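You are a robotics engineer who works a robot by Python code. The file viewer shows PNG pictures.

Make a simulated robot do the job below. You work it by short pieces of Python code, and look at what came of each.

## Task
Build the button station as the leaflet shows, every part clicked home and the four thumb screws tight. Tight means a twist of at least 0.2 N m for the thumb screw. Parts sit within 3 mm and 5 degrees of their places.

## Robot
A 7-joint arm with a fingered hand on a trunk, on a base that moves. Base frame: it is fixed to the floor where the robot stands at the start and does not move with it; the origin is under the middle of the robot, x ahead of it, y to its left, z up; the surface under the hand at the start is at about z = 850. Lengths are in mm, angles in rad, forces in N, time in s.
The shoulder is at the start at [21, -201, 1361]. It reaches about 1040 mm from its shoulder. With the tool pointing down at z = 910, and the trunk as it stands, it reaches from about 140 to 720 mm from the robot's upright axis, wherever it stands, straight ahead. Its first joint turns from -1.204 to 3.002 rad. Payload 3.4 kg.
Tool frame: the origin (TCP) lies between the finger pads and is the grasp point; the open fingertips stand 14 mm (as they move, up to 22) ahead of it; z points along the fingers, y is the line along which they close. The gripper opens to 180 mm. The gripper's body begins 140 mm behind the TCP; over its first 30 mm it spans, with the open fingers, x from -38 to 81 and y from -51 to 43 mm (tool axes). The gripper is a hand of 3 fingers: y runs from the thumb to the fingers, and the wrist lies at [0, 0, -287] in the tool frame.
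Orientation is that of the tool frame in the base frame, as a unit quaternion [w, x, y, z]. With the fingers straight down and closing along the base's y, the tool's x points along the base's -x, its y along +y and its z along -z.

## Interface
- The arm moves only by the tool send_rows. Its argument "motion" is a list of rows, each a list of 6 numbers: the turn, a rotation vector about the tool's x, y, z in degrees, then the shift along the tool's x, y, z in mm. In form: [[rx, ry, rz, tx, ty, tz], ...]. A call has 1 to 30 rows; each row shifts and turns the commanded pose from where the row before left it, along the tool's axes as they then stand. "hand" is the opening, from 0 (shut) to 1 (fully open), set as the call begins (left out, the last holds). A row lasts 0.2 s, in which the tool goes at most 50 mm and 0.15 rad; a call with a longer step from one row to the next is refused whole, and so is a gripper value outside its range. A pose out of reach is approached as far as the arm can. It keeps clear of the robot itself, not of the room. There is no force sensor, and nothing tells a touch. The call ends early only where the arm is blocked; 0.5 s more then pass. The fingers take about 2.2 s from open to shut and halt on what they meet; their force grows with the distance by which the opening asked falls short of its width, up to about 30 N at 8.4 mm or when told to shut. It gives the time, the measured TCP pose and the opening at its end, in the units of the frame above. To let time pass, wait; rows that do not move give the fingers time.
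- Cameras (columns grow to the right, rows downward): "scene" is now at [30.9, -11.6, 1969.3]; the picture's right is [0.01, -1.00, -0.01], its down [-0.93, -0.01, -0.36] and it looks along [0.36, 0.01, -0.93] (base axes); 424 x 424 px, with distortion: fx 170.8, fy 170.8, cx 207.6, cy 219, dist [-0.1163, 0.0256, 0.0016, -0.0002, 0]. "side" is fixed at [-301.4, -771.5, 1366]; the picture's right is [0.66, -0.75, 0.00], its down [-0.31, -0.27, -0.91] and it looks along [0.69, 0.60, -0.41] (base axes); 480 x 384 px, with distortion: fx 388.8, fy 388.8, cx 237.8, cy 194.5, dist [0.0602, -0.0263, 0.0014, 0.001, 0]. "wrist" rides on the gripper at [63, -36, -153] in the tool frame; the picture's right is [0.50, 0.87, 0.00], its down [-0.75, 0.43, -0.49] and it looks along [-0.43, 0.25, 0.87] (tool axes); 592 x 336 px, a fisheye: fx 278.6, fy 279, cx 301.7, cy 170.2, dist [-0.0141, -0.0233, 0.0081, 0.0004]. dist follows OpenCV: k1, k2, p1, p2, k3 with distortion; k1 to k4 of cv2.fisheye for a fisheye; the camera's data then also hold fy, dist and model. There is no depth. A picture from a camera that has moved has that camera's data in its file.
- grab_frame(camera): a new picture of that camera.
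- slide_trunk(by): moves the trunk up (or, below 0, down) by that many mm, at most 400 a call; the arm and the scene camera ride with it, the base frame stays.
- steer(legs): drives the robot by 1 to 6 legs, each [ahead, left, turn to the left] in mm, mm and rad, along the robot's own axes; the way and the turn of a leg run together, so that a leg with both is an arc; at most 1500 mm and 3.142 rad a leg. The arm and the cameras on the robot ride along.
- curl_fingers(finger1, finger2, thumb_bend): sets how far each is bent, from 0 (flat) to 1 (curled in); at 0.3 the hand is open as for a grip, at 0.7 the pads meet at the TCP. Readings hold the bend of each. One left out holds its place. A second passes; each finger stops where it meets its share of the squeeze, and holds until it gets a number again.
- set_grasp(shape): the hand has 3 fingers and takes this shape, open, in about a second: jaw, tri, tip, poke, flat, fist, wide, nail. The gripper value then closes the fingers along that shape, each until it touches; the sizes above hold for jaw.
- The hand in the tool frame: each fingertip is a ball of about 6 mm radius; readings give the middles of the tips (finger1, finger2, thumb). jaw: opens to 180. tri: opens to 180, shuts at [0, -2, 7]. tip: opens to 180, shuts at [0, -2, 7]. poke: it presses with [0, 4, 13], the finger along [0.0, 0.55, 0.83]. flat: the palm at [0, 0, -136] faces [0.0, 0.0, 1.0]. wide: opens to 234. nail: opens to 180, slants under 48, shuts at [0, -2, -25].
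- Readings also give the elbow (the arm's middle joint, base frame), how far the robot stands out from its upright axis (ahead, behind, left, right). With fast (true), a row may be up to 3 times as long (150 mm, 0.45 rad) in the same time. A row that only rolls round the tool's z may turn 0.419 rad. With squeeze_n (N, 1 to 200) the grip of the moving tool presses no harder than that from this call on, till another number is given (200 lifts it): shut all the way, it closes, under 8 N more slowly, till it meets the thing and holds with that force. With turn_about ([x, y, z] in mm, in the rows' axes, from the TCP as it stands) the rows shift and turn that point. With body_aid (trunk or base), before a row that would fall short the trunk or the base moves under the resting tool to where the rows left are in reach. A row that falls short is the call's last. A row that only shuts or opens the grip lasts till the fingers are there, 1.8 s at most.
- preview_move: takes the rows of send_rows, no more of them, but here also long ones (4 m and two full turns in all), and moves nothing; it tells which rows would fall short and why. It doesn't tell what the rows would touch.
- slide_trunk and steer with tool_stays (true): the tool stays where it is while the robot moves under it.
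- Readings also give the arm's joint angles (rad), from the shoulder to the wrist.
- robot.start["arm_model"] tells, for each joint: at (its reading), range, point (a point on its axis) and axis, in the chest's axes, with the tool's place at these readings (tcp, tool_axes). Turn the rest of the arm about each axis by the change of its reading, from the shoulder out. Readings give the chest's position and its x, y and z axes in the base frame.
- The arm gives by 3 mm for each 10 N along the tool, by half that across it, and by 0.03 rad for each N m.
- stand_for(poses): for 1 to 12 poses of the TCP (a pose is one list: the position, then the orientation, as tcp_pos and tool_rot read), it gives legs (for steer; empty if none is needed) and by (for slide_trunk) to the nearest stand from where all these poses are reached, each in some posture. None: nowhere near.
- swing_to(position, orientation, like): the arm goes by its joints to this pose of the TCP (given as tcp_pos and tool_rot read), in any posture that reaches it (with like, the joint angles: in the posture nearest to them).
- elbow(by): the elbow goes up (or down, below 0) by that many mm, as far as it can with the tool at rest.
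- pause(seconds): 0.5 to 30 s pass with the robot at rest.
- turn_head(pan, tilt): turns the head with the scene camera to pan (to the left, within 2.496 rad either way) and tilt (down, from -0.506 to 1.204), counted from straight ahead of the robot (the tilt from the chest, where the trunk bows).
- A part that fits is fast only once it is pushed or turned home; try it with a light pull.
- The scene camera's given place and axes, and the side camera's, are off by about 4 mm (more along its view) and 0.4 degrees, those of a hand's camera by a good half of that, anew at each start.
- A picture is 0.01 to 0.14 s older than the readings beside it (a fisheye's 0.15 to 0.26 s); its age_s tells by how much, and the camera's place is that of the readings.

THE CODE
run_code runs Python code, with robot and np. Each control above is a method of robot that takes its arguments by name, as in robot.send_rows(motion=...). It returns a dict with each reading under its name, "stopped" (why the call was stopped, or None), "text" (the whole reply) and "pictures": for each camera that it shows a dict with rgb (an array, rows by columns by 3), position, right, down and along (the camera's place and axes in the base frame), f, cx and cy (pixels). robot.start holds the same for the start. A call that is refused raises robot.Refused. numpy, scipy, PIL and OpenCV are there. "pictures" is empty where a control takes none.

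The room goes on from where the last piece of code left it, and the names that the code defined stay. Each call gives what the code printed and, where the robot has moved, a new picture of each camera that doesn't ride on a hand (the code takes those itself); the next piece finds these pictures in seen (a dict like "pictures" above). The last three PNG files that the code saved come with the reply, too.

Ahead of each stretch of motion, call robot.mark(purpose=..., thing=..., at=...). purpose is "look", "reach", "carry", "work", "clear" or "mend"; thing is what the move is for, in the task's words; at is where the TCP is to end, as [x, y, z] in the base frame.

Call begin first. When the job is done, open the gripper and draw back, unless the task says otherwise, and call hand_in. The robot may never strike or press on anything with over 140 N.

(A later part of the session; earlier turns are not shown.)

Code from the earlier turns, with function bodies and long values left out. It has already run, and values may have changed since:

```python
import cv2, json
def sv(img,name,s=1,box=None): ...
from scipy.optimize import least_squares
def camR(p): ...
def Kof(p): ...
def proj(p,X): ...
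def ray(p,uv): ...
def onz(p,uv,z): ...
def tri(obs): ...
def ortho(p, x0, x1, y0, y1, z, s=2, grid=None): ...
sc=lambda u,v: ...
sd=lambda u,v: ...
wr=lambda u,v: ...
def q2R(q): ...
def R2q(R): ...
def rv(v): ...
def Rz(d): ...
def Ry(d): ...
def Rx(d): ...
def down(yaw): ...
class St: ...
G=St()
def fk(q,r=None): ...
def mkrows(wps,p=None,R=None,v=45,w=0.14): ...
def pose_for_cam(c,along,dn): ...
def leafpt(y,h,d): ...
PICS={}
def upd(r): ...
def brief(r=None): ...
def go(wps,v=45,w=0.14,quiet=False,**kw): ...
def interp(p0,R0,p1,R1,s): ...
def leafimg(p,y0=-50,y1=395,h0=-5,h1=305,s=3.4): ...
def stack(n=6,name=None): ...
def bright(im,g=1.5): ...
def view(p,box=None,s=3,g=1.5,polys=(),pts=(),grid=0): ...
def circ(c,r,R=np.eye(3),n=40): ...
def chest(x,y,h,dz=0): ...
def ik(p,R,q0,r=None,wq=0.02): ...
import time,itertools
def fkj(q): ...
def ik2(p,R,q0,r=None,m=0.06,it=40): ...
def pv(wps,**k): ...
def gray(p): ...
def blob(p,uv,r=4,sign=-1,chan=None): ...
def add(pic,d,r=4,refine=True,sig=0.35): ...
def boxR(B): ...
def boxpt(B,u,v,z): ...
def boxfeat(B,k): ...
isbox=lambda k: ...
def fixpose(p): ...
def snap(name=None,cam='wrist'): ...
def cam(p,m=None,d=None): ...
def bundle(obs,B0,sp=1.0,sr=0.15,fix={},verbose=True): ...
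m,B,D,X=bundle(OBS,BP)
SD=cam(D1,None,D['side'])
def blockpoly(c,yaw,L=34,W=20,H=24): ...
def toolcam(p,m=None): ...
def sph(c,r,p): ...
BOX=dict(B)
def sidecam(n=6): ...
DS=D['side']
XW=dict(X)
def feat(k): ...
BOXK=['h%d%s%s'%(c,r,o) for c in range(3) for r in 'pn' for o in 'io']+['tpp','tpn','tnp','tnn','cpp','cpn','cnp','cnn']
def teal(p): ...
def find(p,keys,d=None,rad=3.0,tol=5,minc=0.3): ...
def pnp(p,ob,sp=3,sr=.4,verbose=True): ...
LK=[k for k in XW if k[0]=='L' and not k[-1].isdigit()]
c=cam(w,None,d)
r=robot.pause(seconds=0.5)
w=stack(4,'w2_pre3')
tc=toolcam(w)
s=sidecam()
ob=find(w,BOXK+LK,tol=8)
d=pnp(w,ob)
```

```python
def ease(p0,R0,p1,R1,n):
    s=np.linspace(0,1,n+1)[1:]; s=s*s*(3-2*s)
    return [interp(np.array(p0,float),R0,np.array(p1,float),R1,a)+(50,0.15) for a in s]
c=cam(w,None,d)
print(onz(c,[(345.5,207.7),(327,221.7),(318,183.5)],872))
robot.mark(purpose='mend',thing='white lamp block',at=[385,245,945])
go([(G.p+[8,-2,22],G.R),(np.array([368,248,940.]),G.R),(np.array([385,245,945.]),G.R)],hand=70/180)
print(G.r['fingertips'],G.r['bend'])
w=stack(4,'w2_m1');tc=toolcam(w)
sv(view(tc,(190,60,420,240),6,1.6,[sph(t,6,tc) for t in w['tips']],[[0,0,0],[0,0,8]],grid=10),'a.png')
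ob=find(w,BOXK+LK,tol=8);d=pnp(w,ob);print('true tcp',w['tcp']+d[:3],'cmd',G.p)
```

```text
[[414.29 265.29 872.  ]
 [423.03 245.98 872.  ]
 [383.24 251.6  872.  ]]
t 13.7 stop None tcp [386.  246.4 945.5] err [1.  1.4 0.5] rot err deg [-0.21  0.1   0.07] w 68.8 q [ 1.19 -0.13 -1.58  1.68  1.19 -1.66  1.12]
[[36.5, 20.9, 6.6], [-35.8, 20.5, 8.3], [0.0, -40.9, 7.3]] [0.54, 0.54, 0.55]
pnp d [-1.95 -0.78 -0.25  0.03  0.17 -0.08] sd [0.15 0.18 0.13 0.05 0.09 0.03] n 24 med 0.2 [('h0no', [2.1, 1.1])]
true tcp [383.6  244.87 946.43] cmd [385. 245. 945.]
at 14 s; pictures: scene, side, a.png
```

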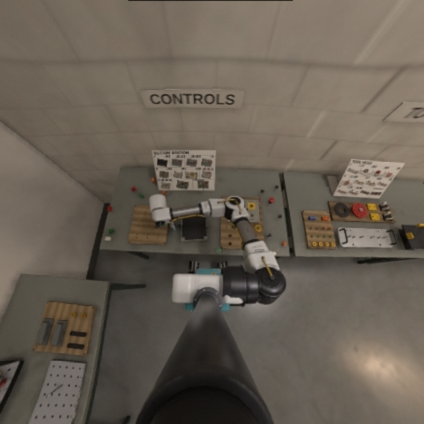

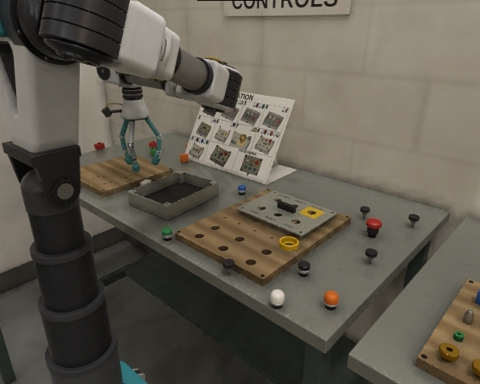

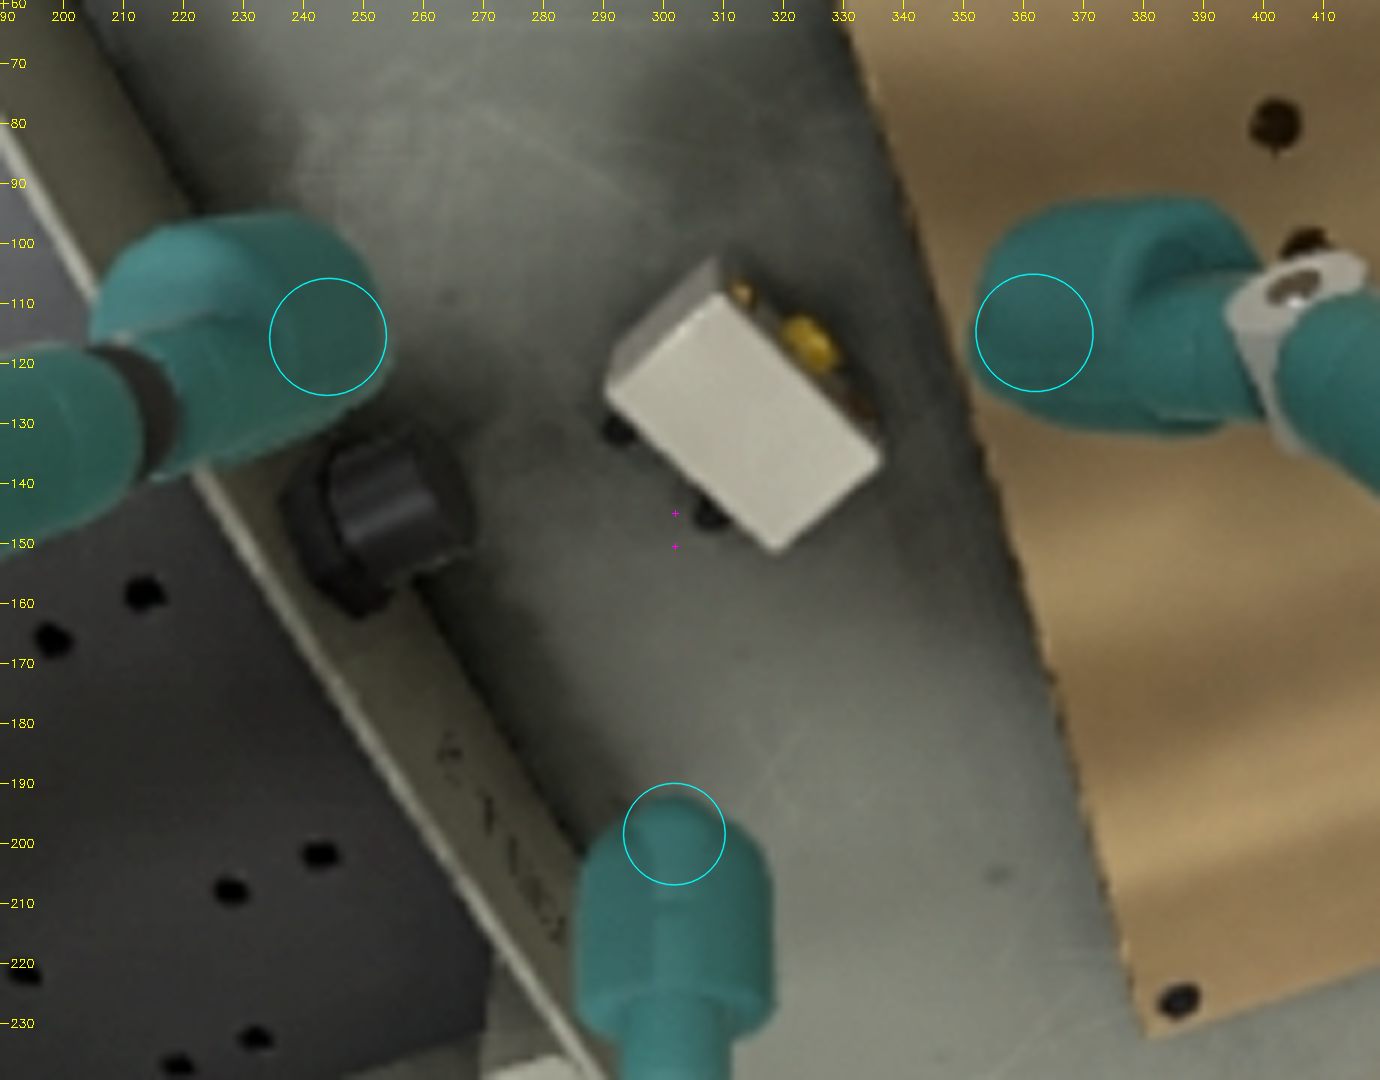

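```python
from scipy.ndimage import map_coordinates, gaussian_filter
def seg(a,b,n=10,m=0.12):
    a=np.array(a,float);b=np.array(b,float);s=np.linspace(m,1-m,n)[:,None];return a+(b-a)*s,np.tile((b-a)/np.linalg.norm(b-a),(n,1))
def arc(c,r,n=24,a0=0,a1=360):
    a=np.radians(np.linspace(a0,a1,n,endpoint=(a1-a0)<360));return np.array(c,float)+np.c_[r*np.cos(a),r*np.sin(a),0*a],np.c_[-np.sin(a),np.cos(a),0*a]
def cat(l): return np.vstack([a for a,b in l]),np.vstack([b for a,b in l])
def edgefit(c,model,x0,sig,rng=(3,2,1.5,1.5),thr=4,mask=None,verbose=True,chan=None):
    """model(x)->(points,tangents) in the camera's world; sig: priors"""
    img=c['rgb'].astype(float) if chan is None else chan[...,None]
    img=gaussian_filter(img,(.5,.5,0));x=np.array(x0,float);x0=x.copy();sig=np.array(sig,float)
    tm=cv2.dilate(teal(c).astype(np.uint8),np.ones((3,3))) if mask is None else mask
    for R in rng:
        Pp,Tt=model(x);uv=proj(c,Pp);t=proj(c,Pp+.1*Tt)-uv;t/=np.linalg.norm(t,axis=1)[:,None];n=np.c_[-t[:,1],t[:,0]]
        s=np.arange(-R-.5,R+.51,.125);S=uv[:,None]+n[:,None]*s[None,:,None]
        prof=np.stack([map_coordinates(img[...,k],[S[...,1],S[...,0]],order=3,mode='nearest') for k in range(img.shape[2])],-1)
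        g=np.linalg.norm(prof[:,8:]-prof[:,:-8],axis=2);sm=s[4:-4];i=g.argmax(1);gm=g.max(1)
        ok=(gm>thr)&(i>0)&(i<len(sm)-1);Q=uv+n*sm[i][:,None]
        ok&=map_coordinates(tm,[Q[:,1],Q[:,0]],order=0,mode='constant',cval=1)==0
        f=lambda y:np.r_[(((proj(c,model(y)[0])-Q)*n).sum(1)/.3)[ok],(y-x0)/sig]
        so=least_squares(f,x,loss='cauchy',f_scale=1.5);x=so.x
    e=f(x)[:ok.sum()]*.3;sd=np.sqrt(np.diag(np.linalg.inv(so.jac.T@so.jac)))
    if verbose:print('fit',x,'sd',sd,'n',ok.sum(),'/',len(ok),'med|e|',np.median(abs(e)).round(2))
    return x
def showfit(c,model,x,s=10,g=1.6,pad=18,extra=()):
    Pp=model(x)[0];uv=proj(c,Pp);b=np.r_[uv.min(0)-pad,uv.max(0)+pad].astype(int);b[:2]=np.maximum(b[:2],0)
    s=min(s,1100/max(b[2]-b[0],b[3]-b[1]))
    im=view(c,b,s,g,polys=extra,grid=10)
    for u in ((uv-b[:2]+.5)*s-.5): cv2.circle(im,(int(round(u[0]*16)),int(round(u[1]*16))),24,(0,255,255),-1,cv2.LINE_AA,4)
    return im
def rectm(x,z):
    cx,cy,a,L,W=x[:5];R=Rz(a);k=np.array([[1,1],[1,-1],[-1,-1],[-1,1]])*[L/2,W/2];k=np.c_[k,np.zeros(4)]@R.T+[cx,cy,z]
    return cat([seg(k[i],k[(i+1)%4],12 if i%2 else 8) for i in range(4)])
c=cam(w,None,d)
k=onz(c,[(309.5,108),(336.5,136),(319,151.7),(290,125)],872);print(k)
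x=edgefit(c,lambda x:rectm(x,872),[*k.mean(0)[:2],22,35,21],[3,3,5,3,3]);LY=x
sv(showfit(c,lambda x:rectm(x,872),x),'a.png')
c2=cam(PICS['w2_hover'],m,D['w2_hover'])
x=edgefit(c2,lambda x:rectm(x,883.5),[342.7,259,39,36,20],[3,3,5,3,3])
print('pins',onz(c,[(290,132),(305.5,146.5)],862),'lamp',onz(c,[(325.5,115.5)],862))
print('board edge',onz(c,[(330,62),(350,120),(380.5,232)],872),'gland',onz(c,[(255,131),(268.5,148)],875))
sv(bright(ortho(c,330,480,180,310,872,7,10),1.6),'b.png')
```

```text
[[381.24 252.15 872.  ]
 [413.77 265.51 872.  ]
 [422.79 245.81 872.  ]
 [389.6  230.97 872.  ]]
fit [402.1  248.45  23.55  35.86  22.78] sd [0.07 0.06 0.37 0.15 0.12] n 39 / 40 med|e| 0.1
fit [342.34 259.12  39.34  35.72  21.36] sd [0.08 0.07 0.39 0.17 0.13] n 40 / 40 med|e| 0.12
pins [[399.15 226.62 862.  ]
 [417.89 234.67 862.  ]] lamp [395.7  262.23 862.  ]
board edge [[349.99 281.63 872.  ]
 [403.56 281.37 872.  ]
 [541.28 278.42 872.  ]] gland [[382.47 201.   875.  ]
 [401.77 205.41 875.  ]]
at 14 s; pictures: a.png, b.png
```

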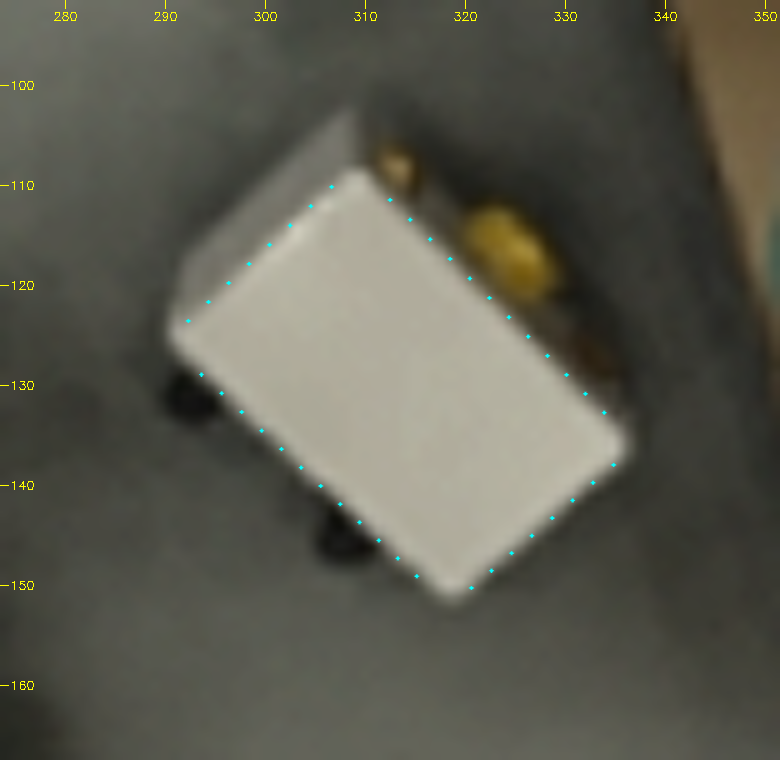

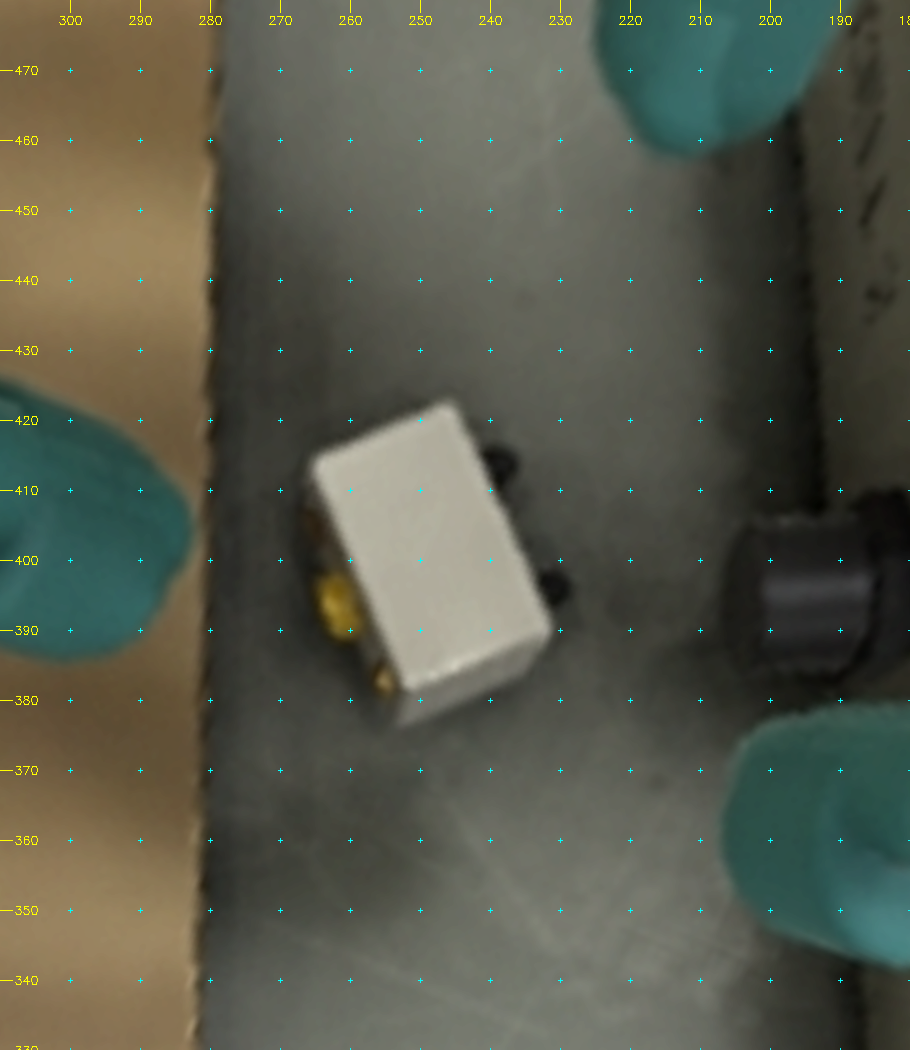

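```python
def radial(c,tcp,R,ang,uv,off=0):
    u=np.array([np.cos(np.radians(ang)),np.sin(np.radians(ang)),0]);n=np.array([-u[1],u[0],0])
    o=R.T@(c['position']-tcp);dd=R.T@ray(c,uv)[0];sgn=np.sign(o@n)
    t=(sgn*off-o@n)/(dd@n);p=o+t*dd;return np.array([p@u,p[2]])
cr=lambda x0,y0,s:(lambda u,v:(x0+(u+.5)/s-.5,y0+(v+.5)/s-.5))
f=cr(90,125,12);tcp=np.array([337.83,255.9,904.59]);R=down(-51)
for uv,o in [((515,105),0),((663,343),7),((633,528),6),((544,650),0),((634,618),0),((600,672),0),((570,680),0),((565,585),0),((528,650),0)]: print(uv,radial(SD,tcp,R,150,f(*uv),o))
f=cr(95,95,12);tcp=PICS['w2_hover']['tcp'];R=down(-58)
for uv,o in [((465,205),0),((642,450),7),((634,640),6),((560,766),0),((647,725),0),((615,785),0),((585,795),0)]: print(uv,radial(SD,tcp,R,150,f(*uv),o))
f=cr(60,70,3);tcp=PICS['W0']['tcp'];R=down(0)
for uv,o in [((899,80),7),((861,182),6)]: print(uv,radial(SD,tcp,R,30,f(*uv),o))
for n,uvs in dict(W0=[(488.5,140),(460,87)],w2_hover=[(467.5,142.5),(405.5,107.5)],w2_pre3=[(452,146),(384,115.7)],w2_pre=[(437.5,149.5),(367.5,125)]).items():
    print(n,[radial(toolcam(PICS[n]),np.zeros(3),np.eye(3),30,uv,o) for uv,o in zip(uvs,(8,7))])
s=sidecam()
sv(view(s,(100,95,180,190),11,1.5),'a.png')
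```

```text
(515, 105) [  34.09 -139.33]
(663, 343) [ 63.71 -73.34]
(633, 528) [ 50.95 -23.35]
(544, 650) [25.31  9.08]
(634, 618) [50.05  4.34]
(600, 672) [39.43 18.09]
(570, 680) [31.24 18.88]
(565, 585) [32.77 -8.25]
(528, 650) [21.12  8.31]
(465, 205) [  33.32 -140.64]
(642, 450) [ 69.91 -76.3 ]
(634, 640) [ 63.2  -25.67]
(560, 766) [41.54  8.52]
(647, 725) [65.12 -0.19]
(615, 785) [55.23 15.47]
(585, 795) [47.19 17.32]
(899, 80) [ 80.46 -83.19]
(861, 182) [ 94.21 -33.2 ]
W0 [array([ 74.55, -82.76]), array([ 91.28, -34.94])]
w2_hover [array([ 68.21, -78.32]), array([ 62.04, -27.99])]
w2_pre3 [array([ 63.  , -75.85]), array([ 50.7 , -25.17])]
w2_pre [array([ 58.05, -73.67]), array([ 41.08, -26.22])]
at 14 s; pictures: a.png
```

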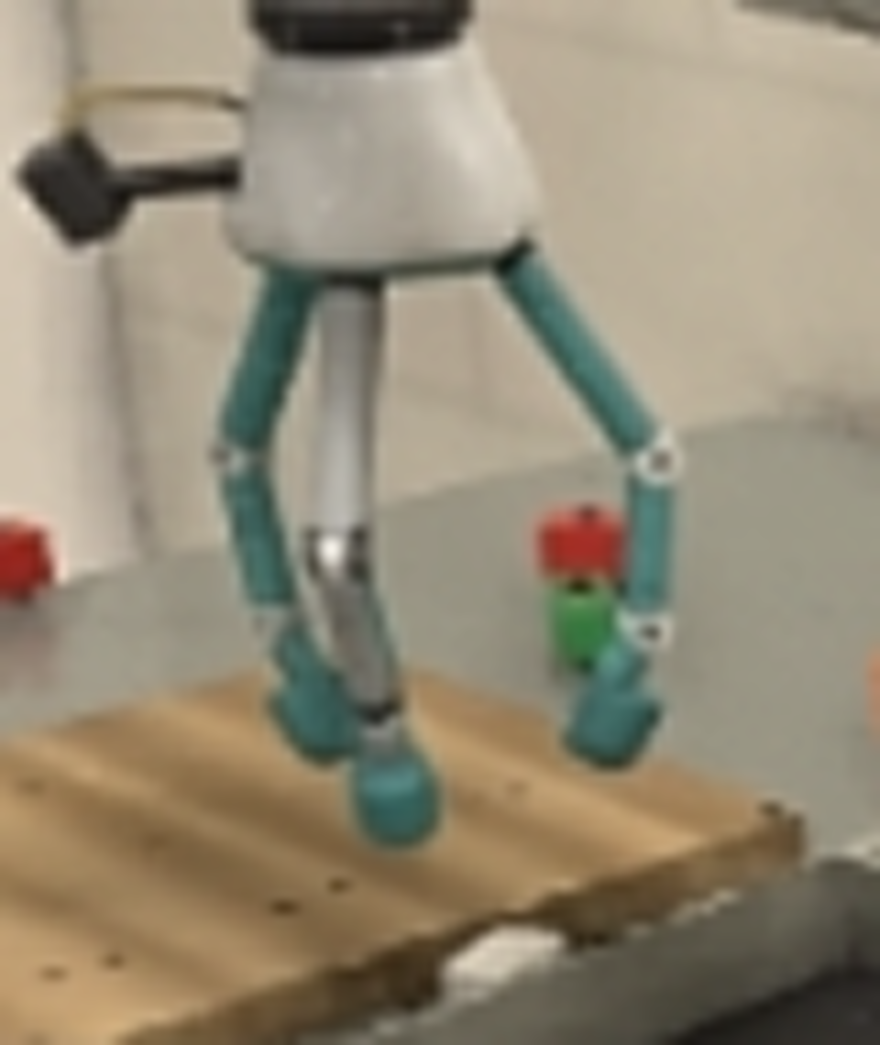

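```python
p1=np.array([392,255,940.]);R1=down(-37)
go([interp(G.p,G.R,p1,R1,s) for s in (1/3,2/3,1)],hand=50/180)
print(G.r['fingertips'],G.r['bend'])
w=stack(2,'w2_m2');tc=toolcam(w)
sv(view(tc,(190,60,420,240),6,1.6,[sph(t,6,tc) for t in w['tips']],[[0,0,0],[0,0,8]],grid=10),'a.png')
ob=find(w,BOXK+LK,tol=8);d=pnp(w,ob);print('true tcp',w['tcp']+d[:3],'cmd',G.p)
```

```text
t 14.9 stop None tcp [392.7 255.5 939.6] err [ 0.7  0.5 -0.4] rot err deg [-0.11  0.04  0.02] w 48.3 q [ 1.21 -0.15 -1.61  1.63  1.21 -1.62  0.86]
[[27.4, 15.4, 7.2], [-26.7, 15.4, 6.8], [-0.5, -31.1, 7.2]] [0.59, 0.59, 0.59]
pnp d [-1.41 -0.52  1.9  -0.2   0.1  -0.53] sd [0.13 0.16 0.11 0.05 0.08 0.02] n 24 med 0.15 [('h1ni', [2.2, 1.9]), ('h1no', [0.7, 0.7])]
true tcp [392.29 254.92 942.04] cmd [392. 255. 940.]
at 15 s; pictures: scene, side, a.png
```

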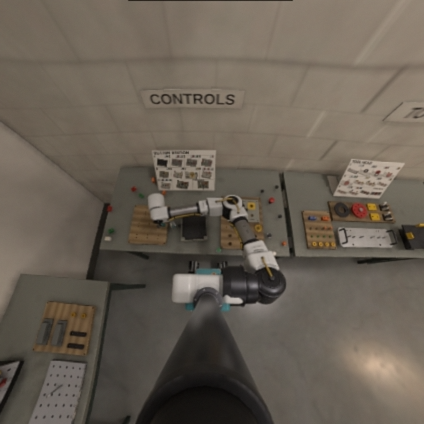

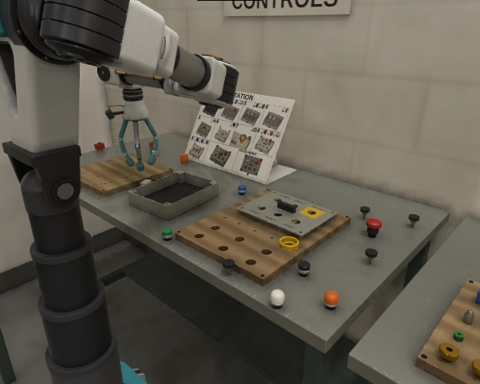

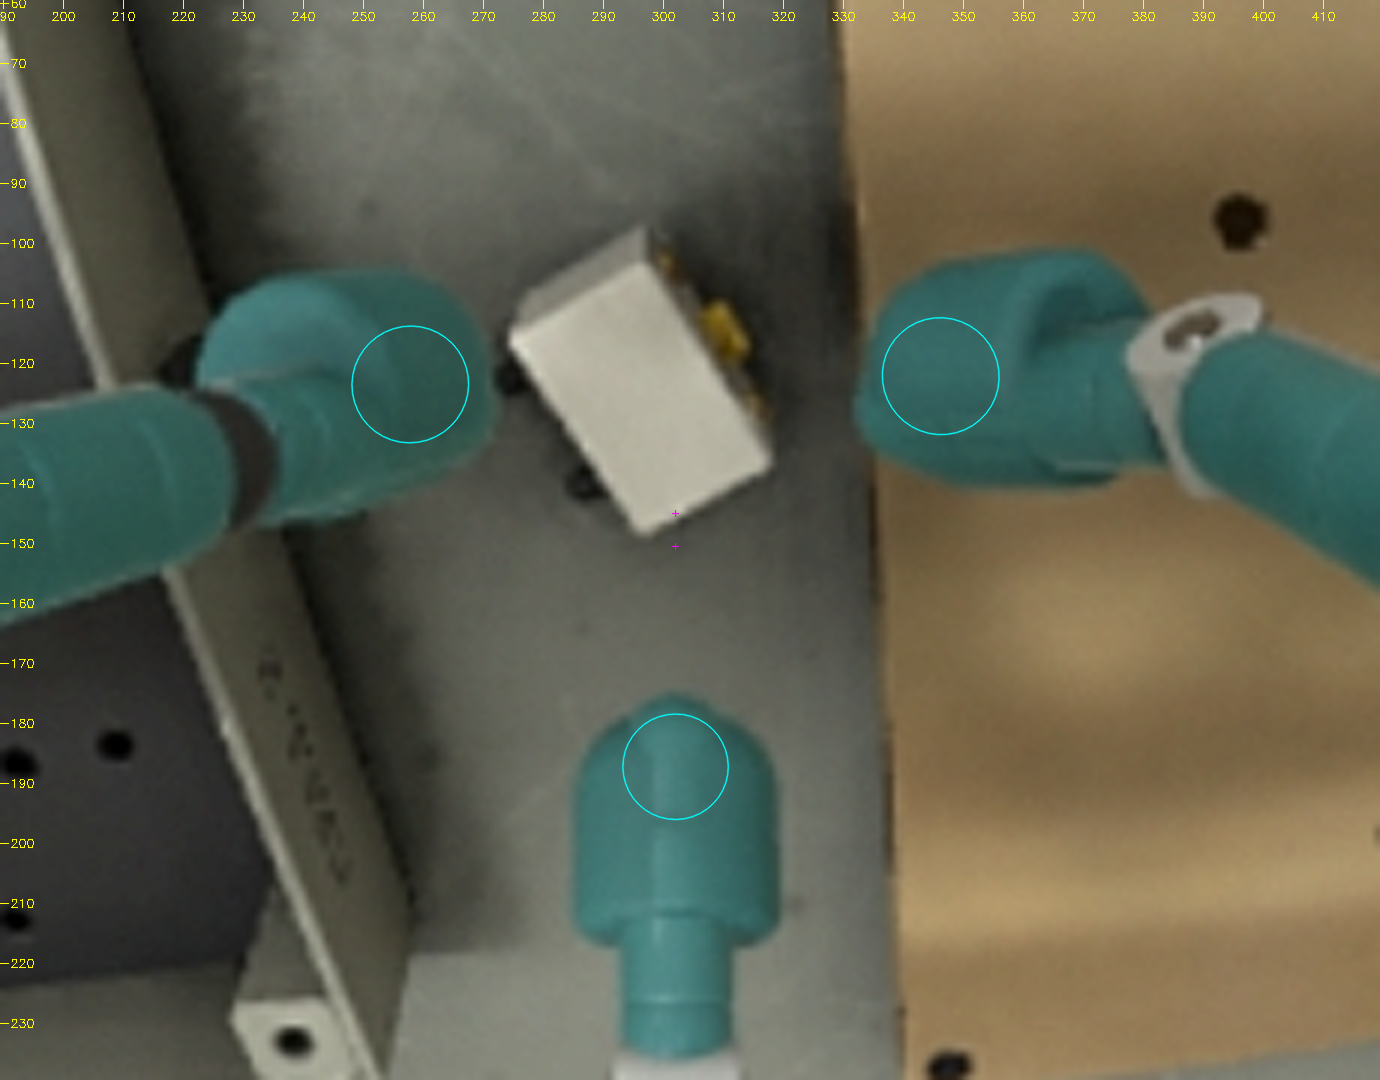

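```python
r=robot.curl_fingers(finger1=0.0,finger2=0.575,thumb_bend=0.575);upd(r);brief();print(r['fingertips'],r['bend'],r['shape'])
for i in range(4):
    time.sleep(0.3);w=snap();print(w['age_s'],w['tcp'])
w=stack(2,'w2_m3');tc=toolcam(w)
sv(view(tc,None,2.5,1.6,[sph(t,6,tc) for t in w['tips']],[[0,0,0],[0,0,8]],grid=20),'a.png')
s=sidecam()
sv(view(s,(80,85,200,200),9,1.5,[sph(G.mp+G.mR@t,6,s) for t in w['tips']]),'b.png')
```

```text
t 16.3 stop None tcp [392.4 255.6 939.4] err [ 0.4  0.6 -0.6] rot err deg [-0.25 -0.04 -0.09] w 126.7 q [ 1.21 -0.15 -1.61  1.63  1.21 -1.62  0.86]
[[102.6, 60.9, -6.7], [-31.8, 18.1, 7.3], [0.8, -36.3, 6.9]] [0.14, 0.57, 0.57] fingers
0.251 [393.47 255.48 939.92]
0.251 [393.47 255.48 939.92]
0.251 [393.47 255.48 939.92]
0.251 [393.47 255.48 939.92]
at 16 s; pictures: scene, side, a.png, b.png
```

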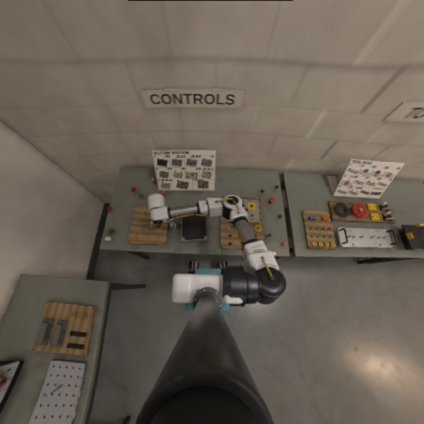

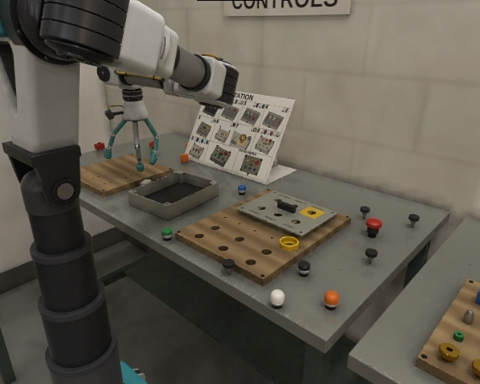

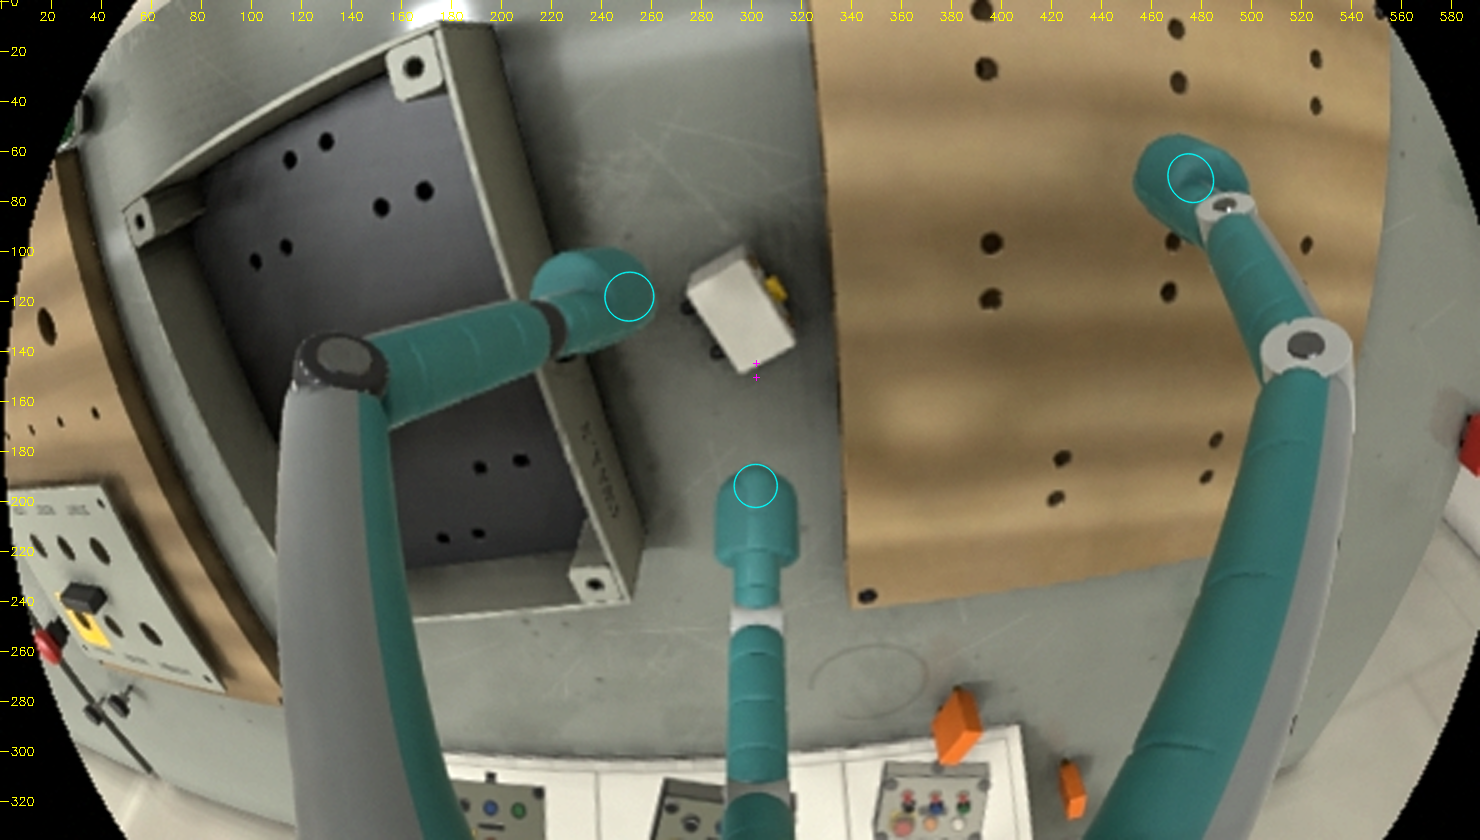

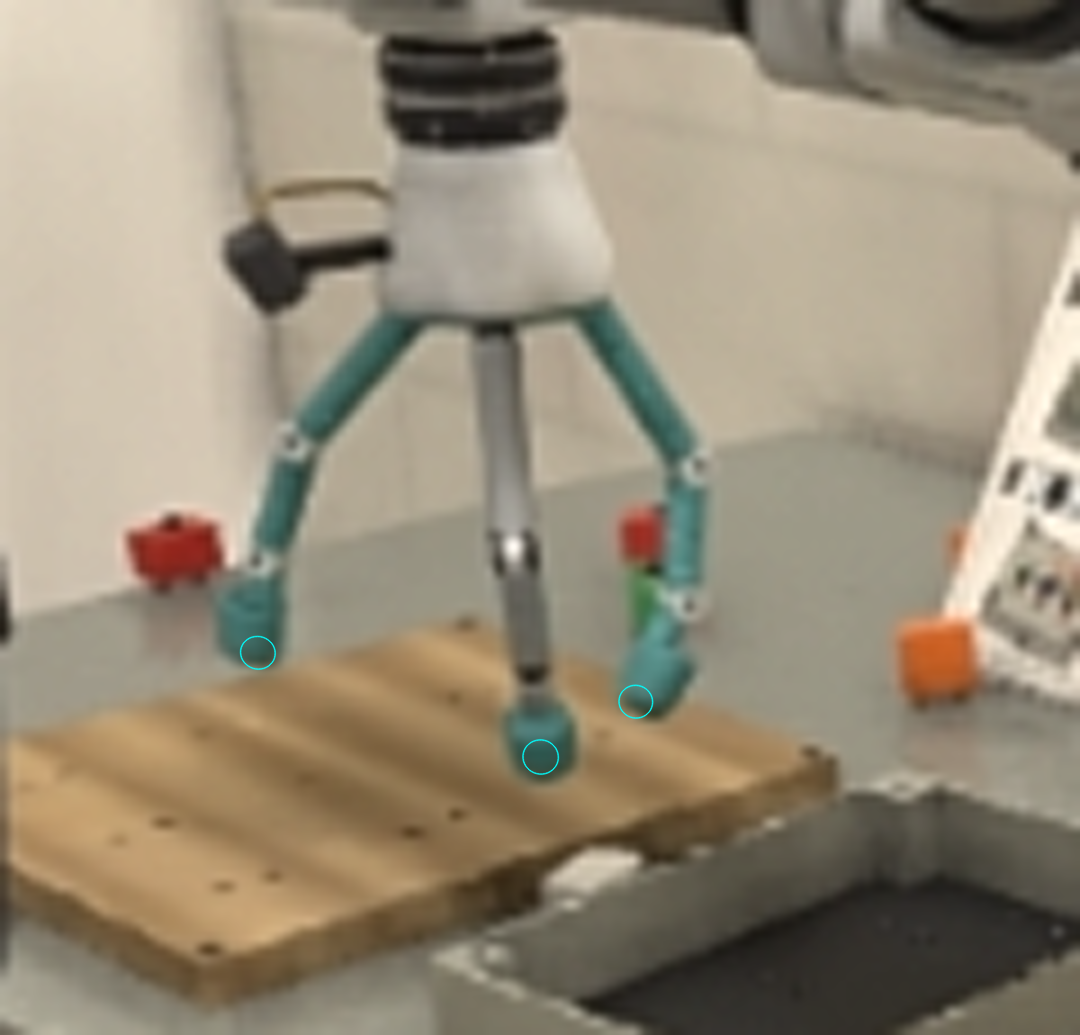

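```python
E1=np.array([np.sqrt(3)/2,.5,0])
def pinchpt(e=E1,r=28): return -e*r/2+[0,0,7.3]
al=23.5;av=np.array([np.cos(np.radians(al)),np.sin(np.radians(al)),0]);tv=np.array([-av[1],av[0],0])
PP=np.array([402.4,248.4,864.5])+5.5*tv
Rp=down(al-60);print(Rp@E1,tv)
pp=PP-Rp@pinchpt()
go(ease(G.p,G.R,pp+[0,0,32],Rp,5));print(G.r['fingertips'],G.r['bend'])
w=stack(3,'w2_m4');tc=toolcam(w)
ob=find(w,BOXK+LK,tol=8);d=pnp(w,ob);print('true tcp',w['tcp']+d[:3],'cmd',G.p)
sv(view(tc,(170,50,420,240),6,1.6,[sph(t,6,tc) for t in w['tips']],[[0,0,0],[0,0,8]],grid=10),'a.png')
s=sidecam()
sv(view(s,(80,105,200,210),9,1.5,[sph(G.mp+G.mR@t,6,s) for t in w['tips']]),'b.png')
```

```text
[-0.4   0.92  0.  ] [-0.4   0.92  0.  ]
t 17.8 stop None tcp [395.3 267.4 903. ] err [ 0.68  1.12 -0.8 ] rot err deg [-0.29 -0.15  0.03] w 144.7 q [ 1.16 -0.19 -1.66  1.54  1.16 -1.56  0.81]
[[119.4, 69.1, -14.8], [-31.8, 18.1, 7.3], [0.8, -36.3, 6.9]] [0.01, 0.57, 0.57]
pnp d [-1.11 -1.97  4.51 -0.11  0.09 -0.18] sd [0.09 0.13 0.11 0.05 0.07 0.02] n 20 med 0.12 []
true tcp [394.55 265.05 907.17] cmd [394.62 266.28 903.8 ]
at 18 s; pictures: scene, side, a.png, b.png
```

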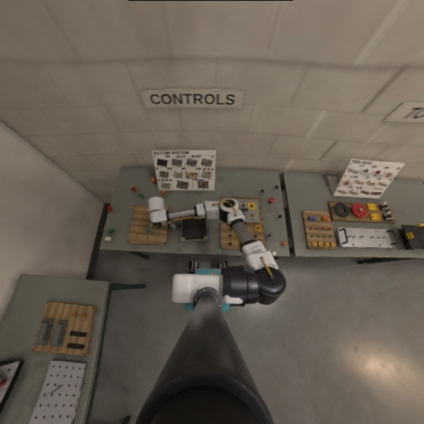

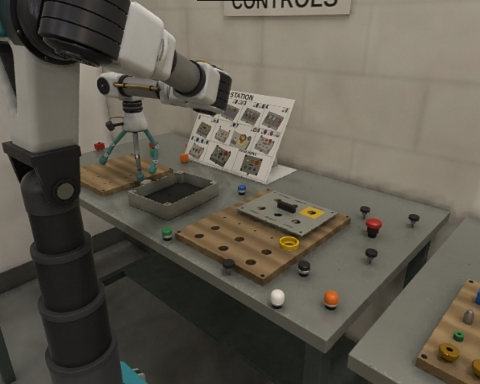

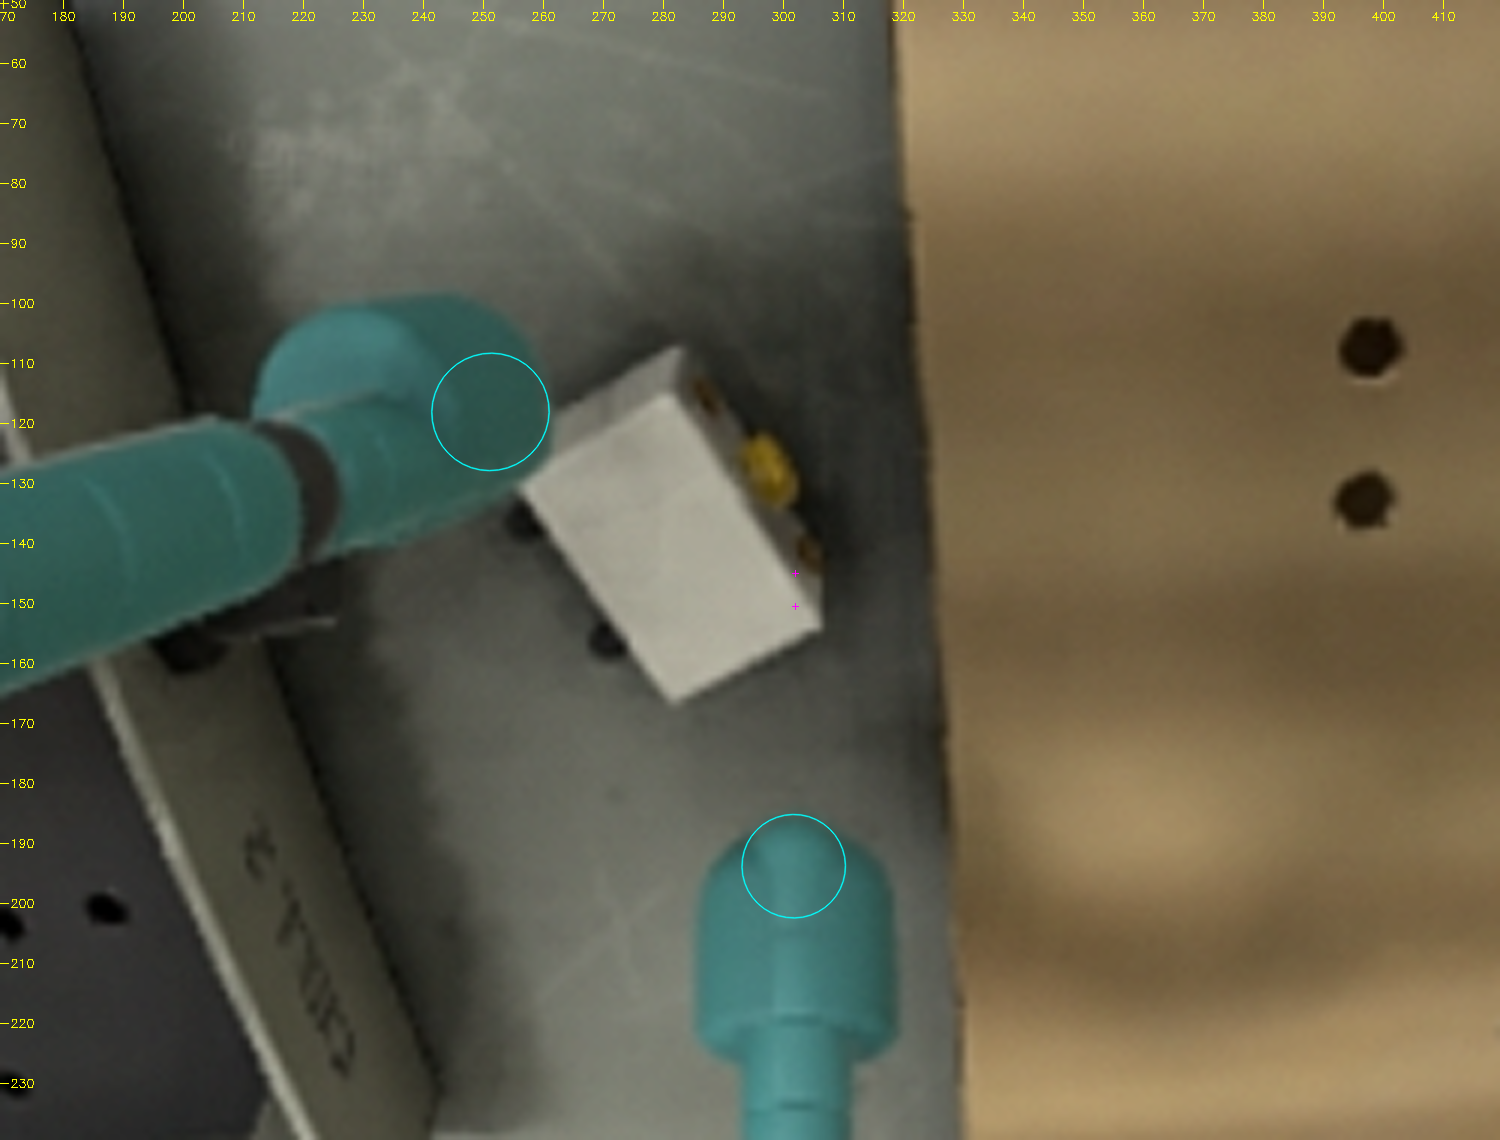

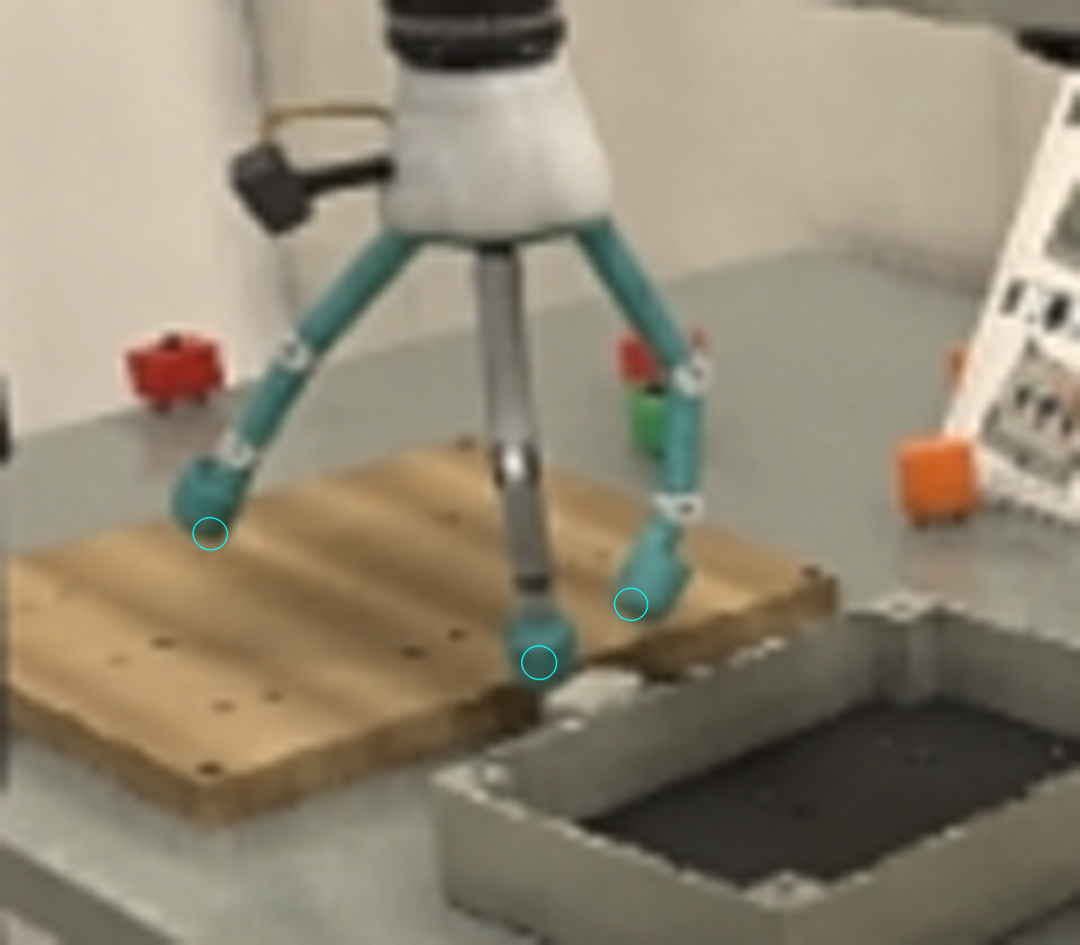

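```python
r=robot.curl_fingers(finger1=1.0);upd(r);print(r['time_s'],r['fingertips'],r['bend'])
r=robot.pause(seconds=1.8);upd(r);print(r['time_s'],r['fingertips'],r['bend'])
w=stack(3,'w2_m5');tc=toolcam(w)
sv(view(tc,None,2.5,1.6,[sph(t,6,tc) for t in w['tips']],[[0,0,0],[0,0,8]],grid=20),'a.png')
s=sidecam()
sv(view(s,(80,105,200,210),9,1.5,[sph(G.mp+G.mR@t,6,s) for t in w['tips']]),'b.png')
```

```text
19.2 [[30.3, 18.4, 17.0], [-31.8, 18.1, 7.3], [0.8, -36.3, 6.9]] [0.56, 0.57, 0.57]
21.0 [[-34.7, -19.9, -29.2], [-31.8, 18.1, 7.3], [0.8, -36.3, 6.9]] [0.88, 0.57, 0.57]
at 21 s; pictures: scene, side, a.png, b.png
```

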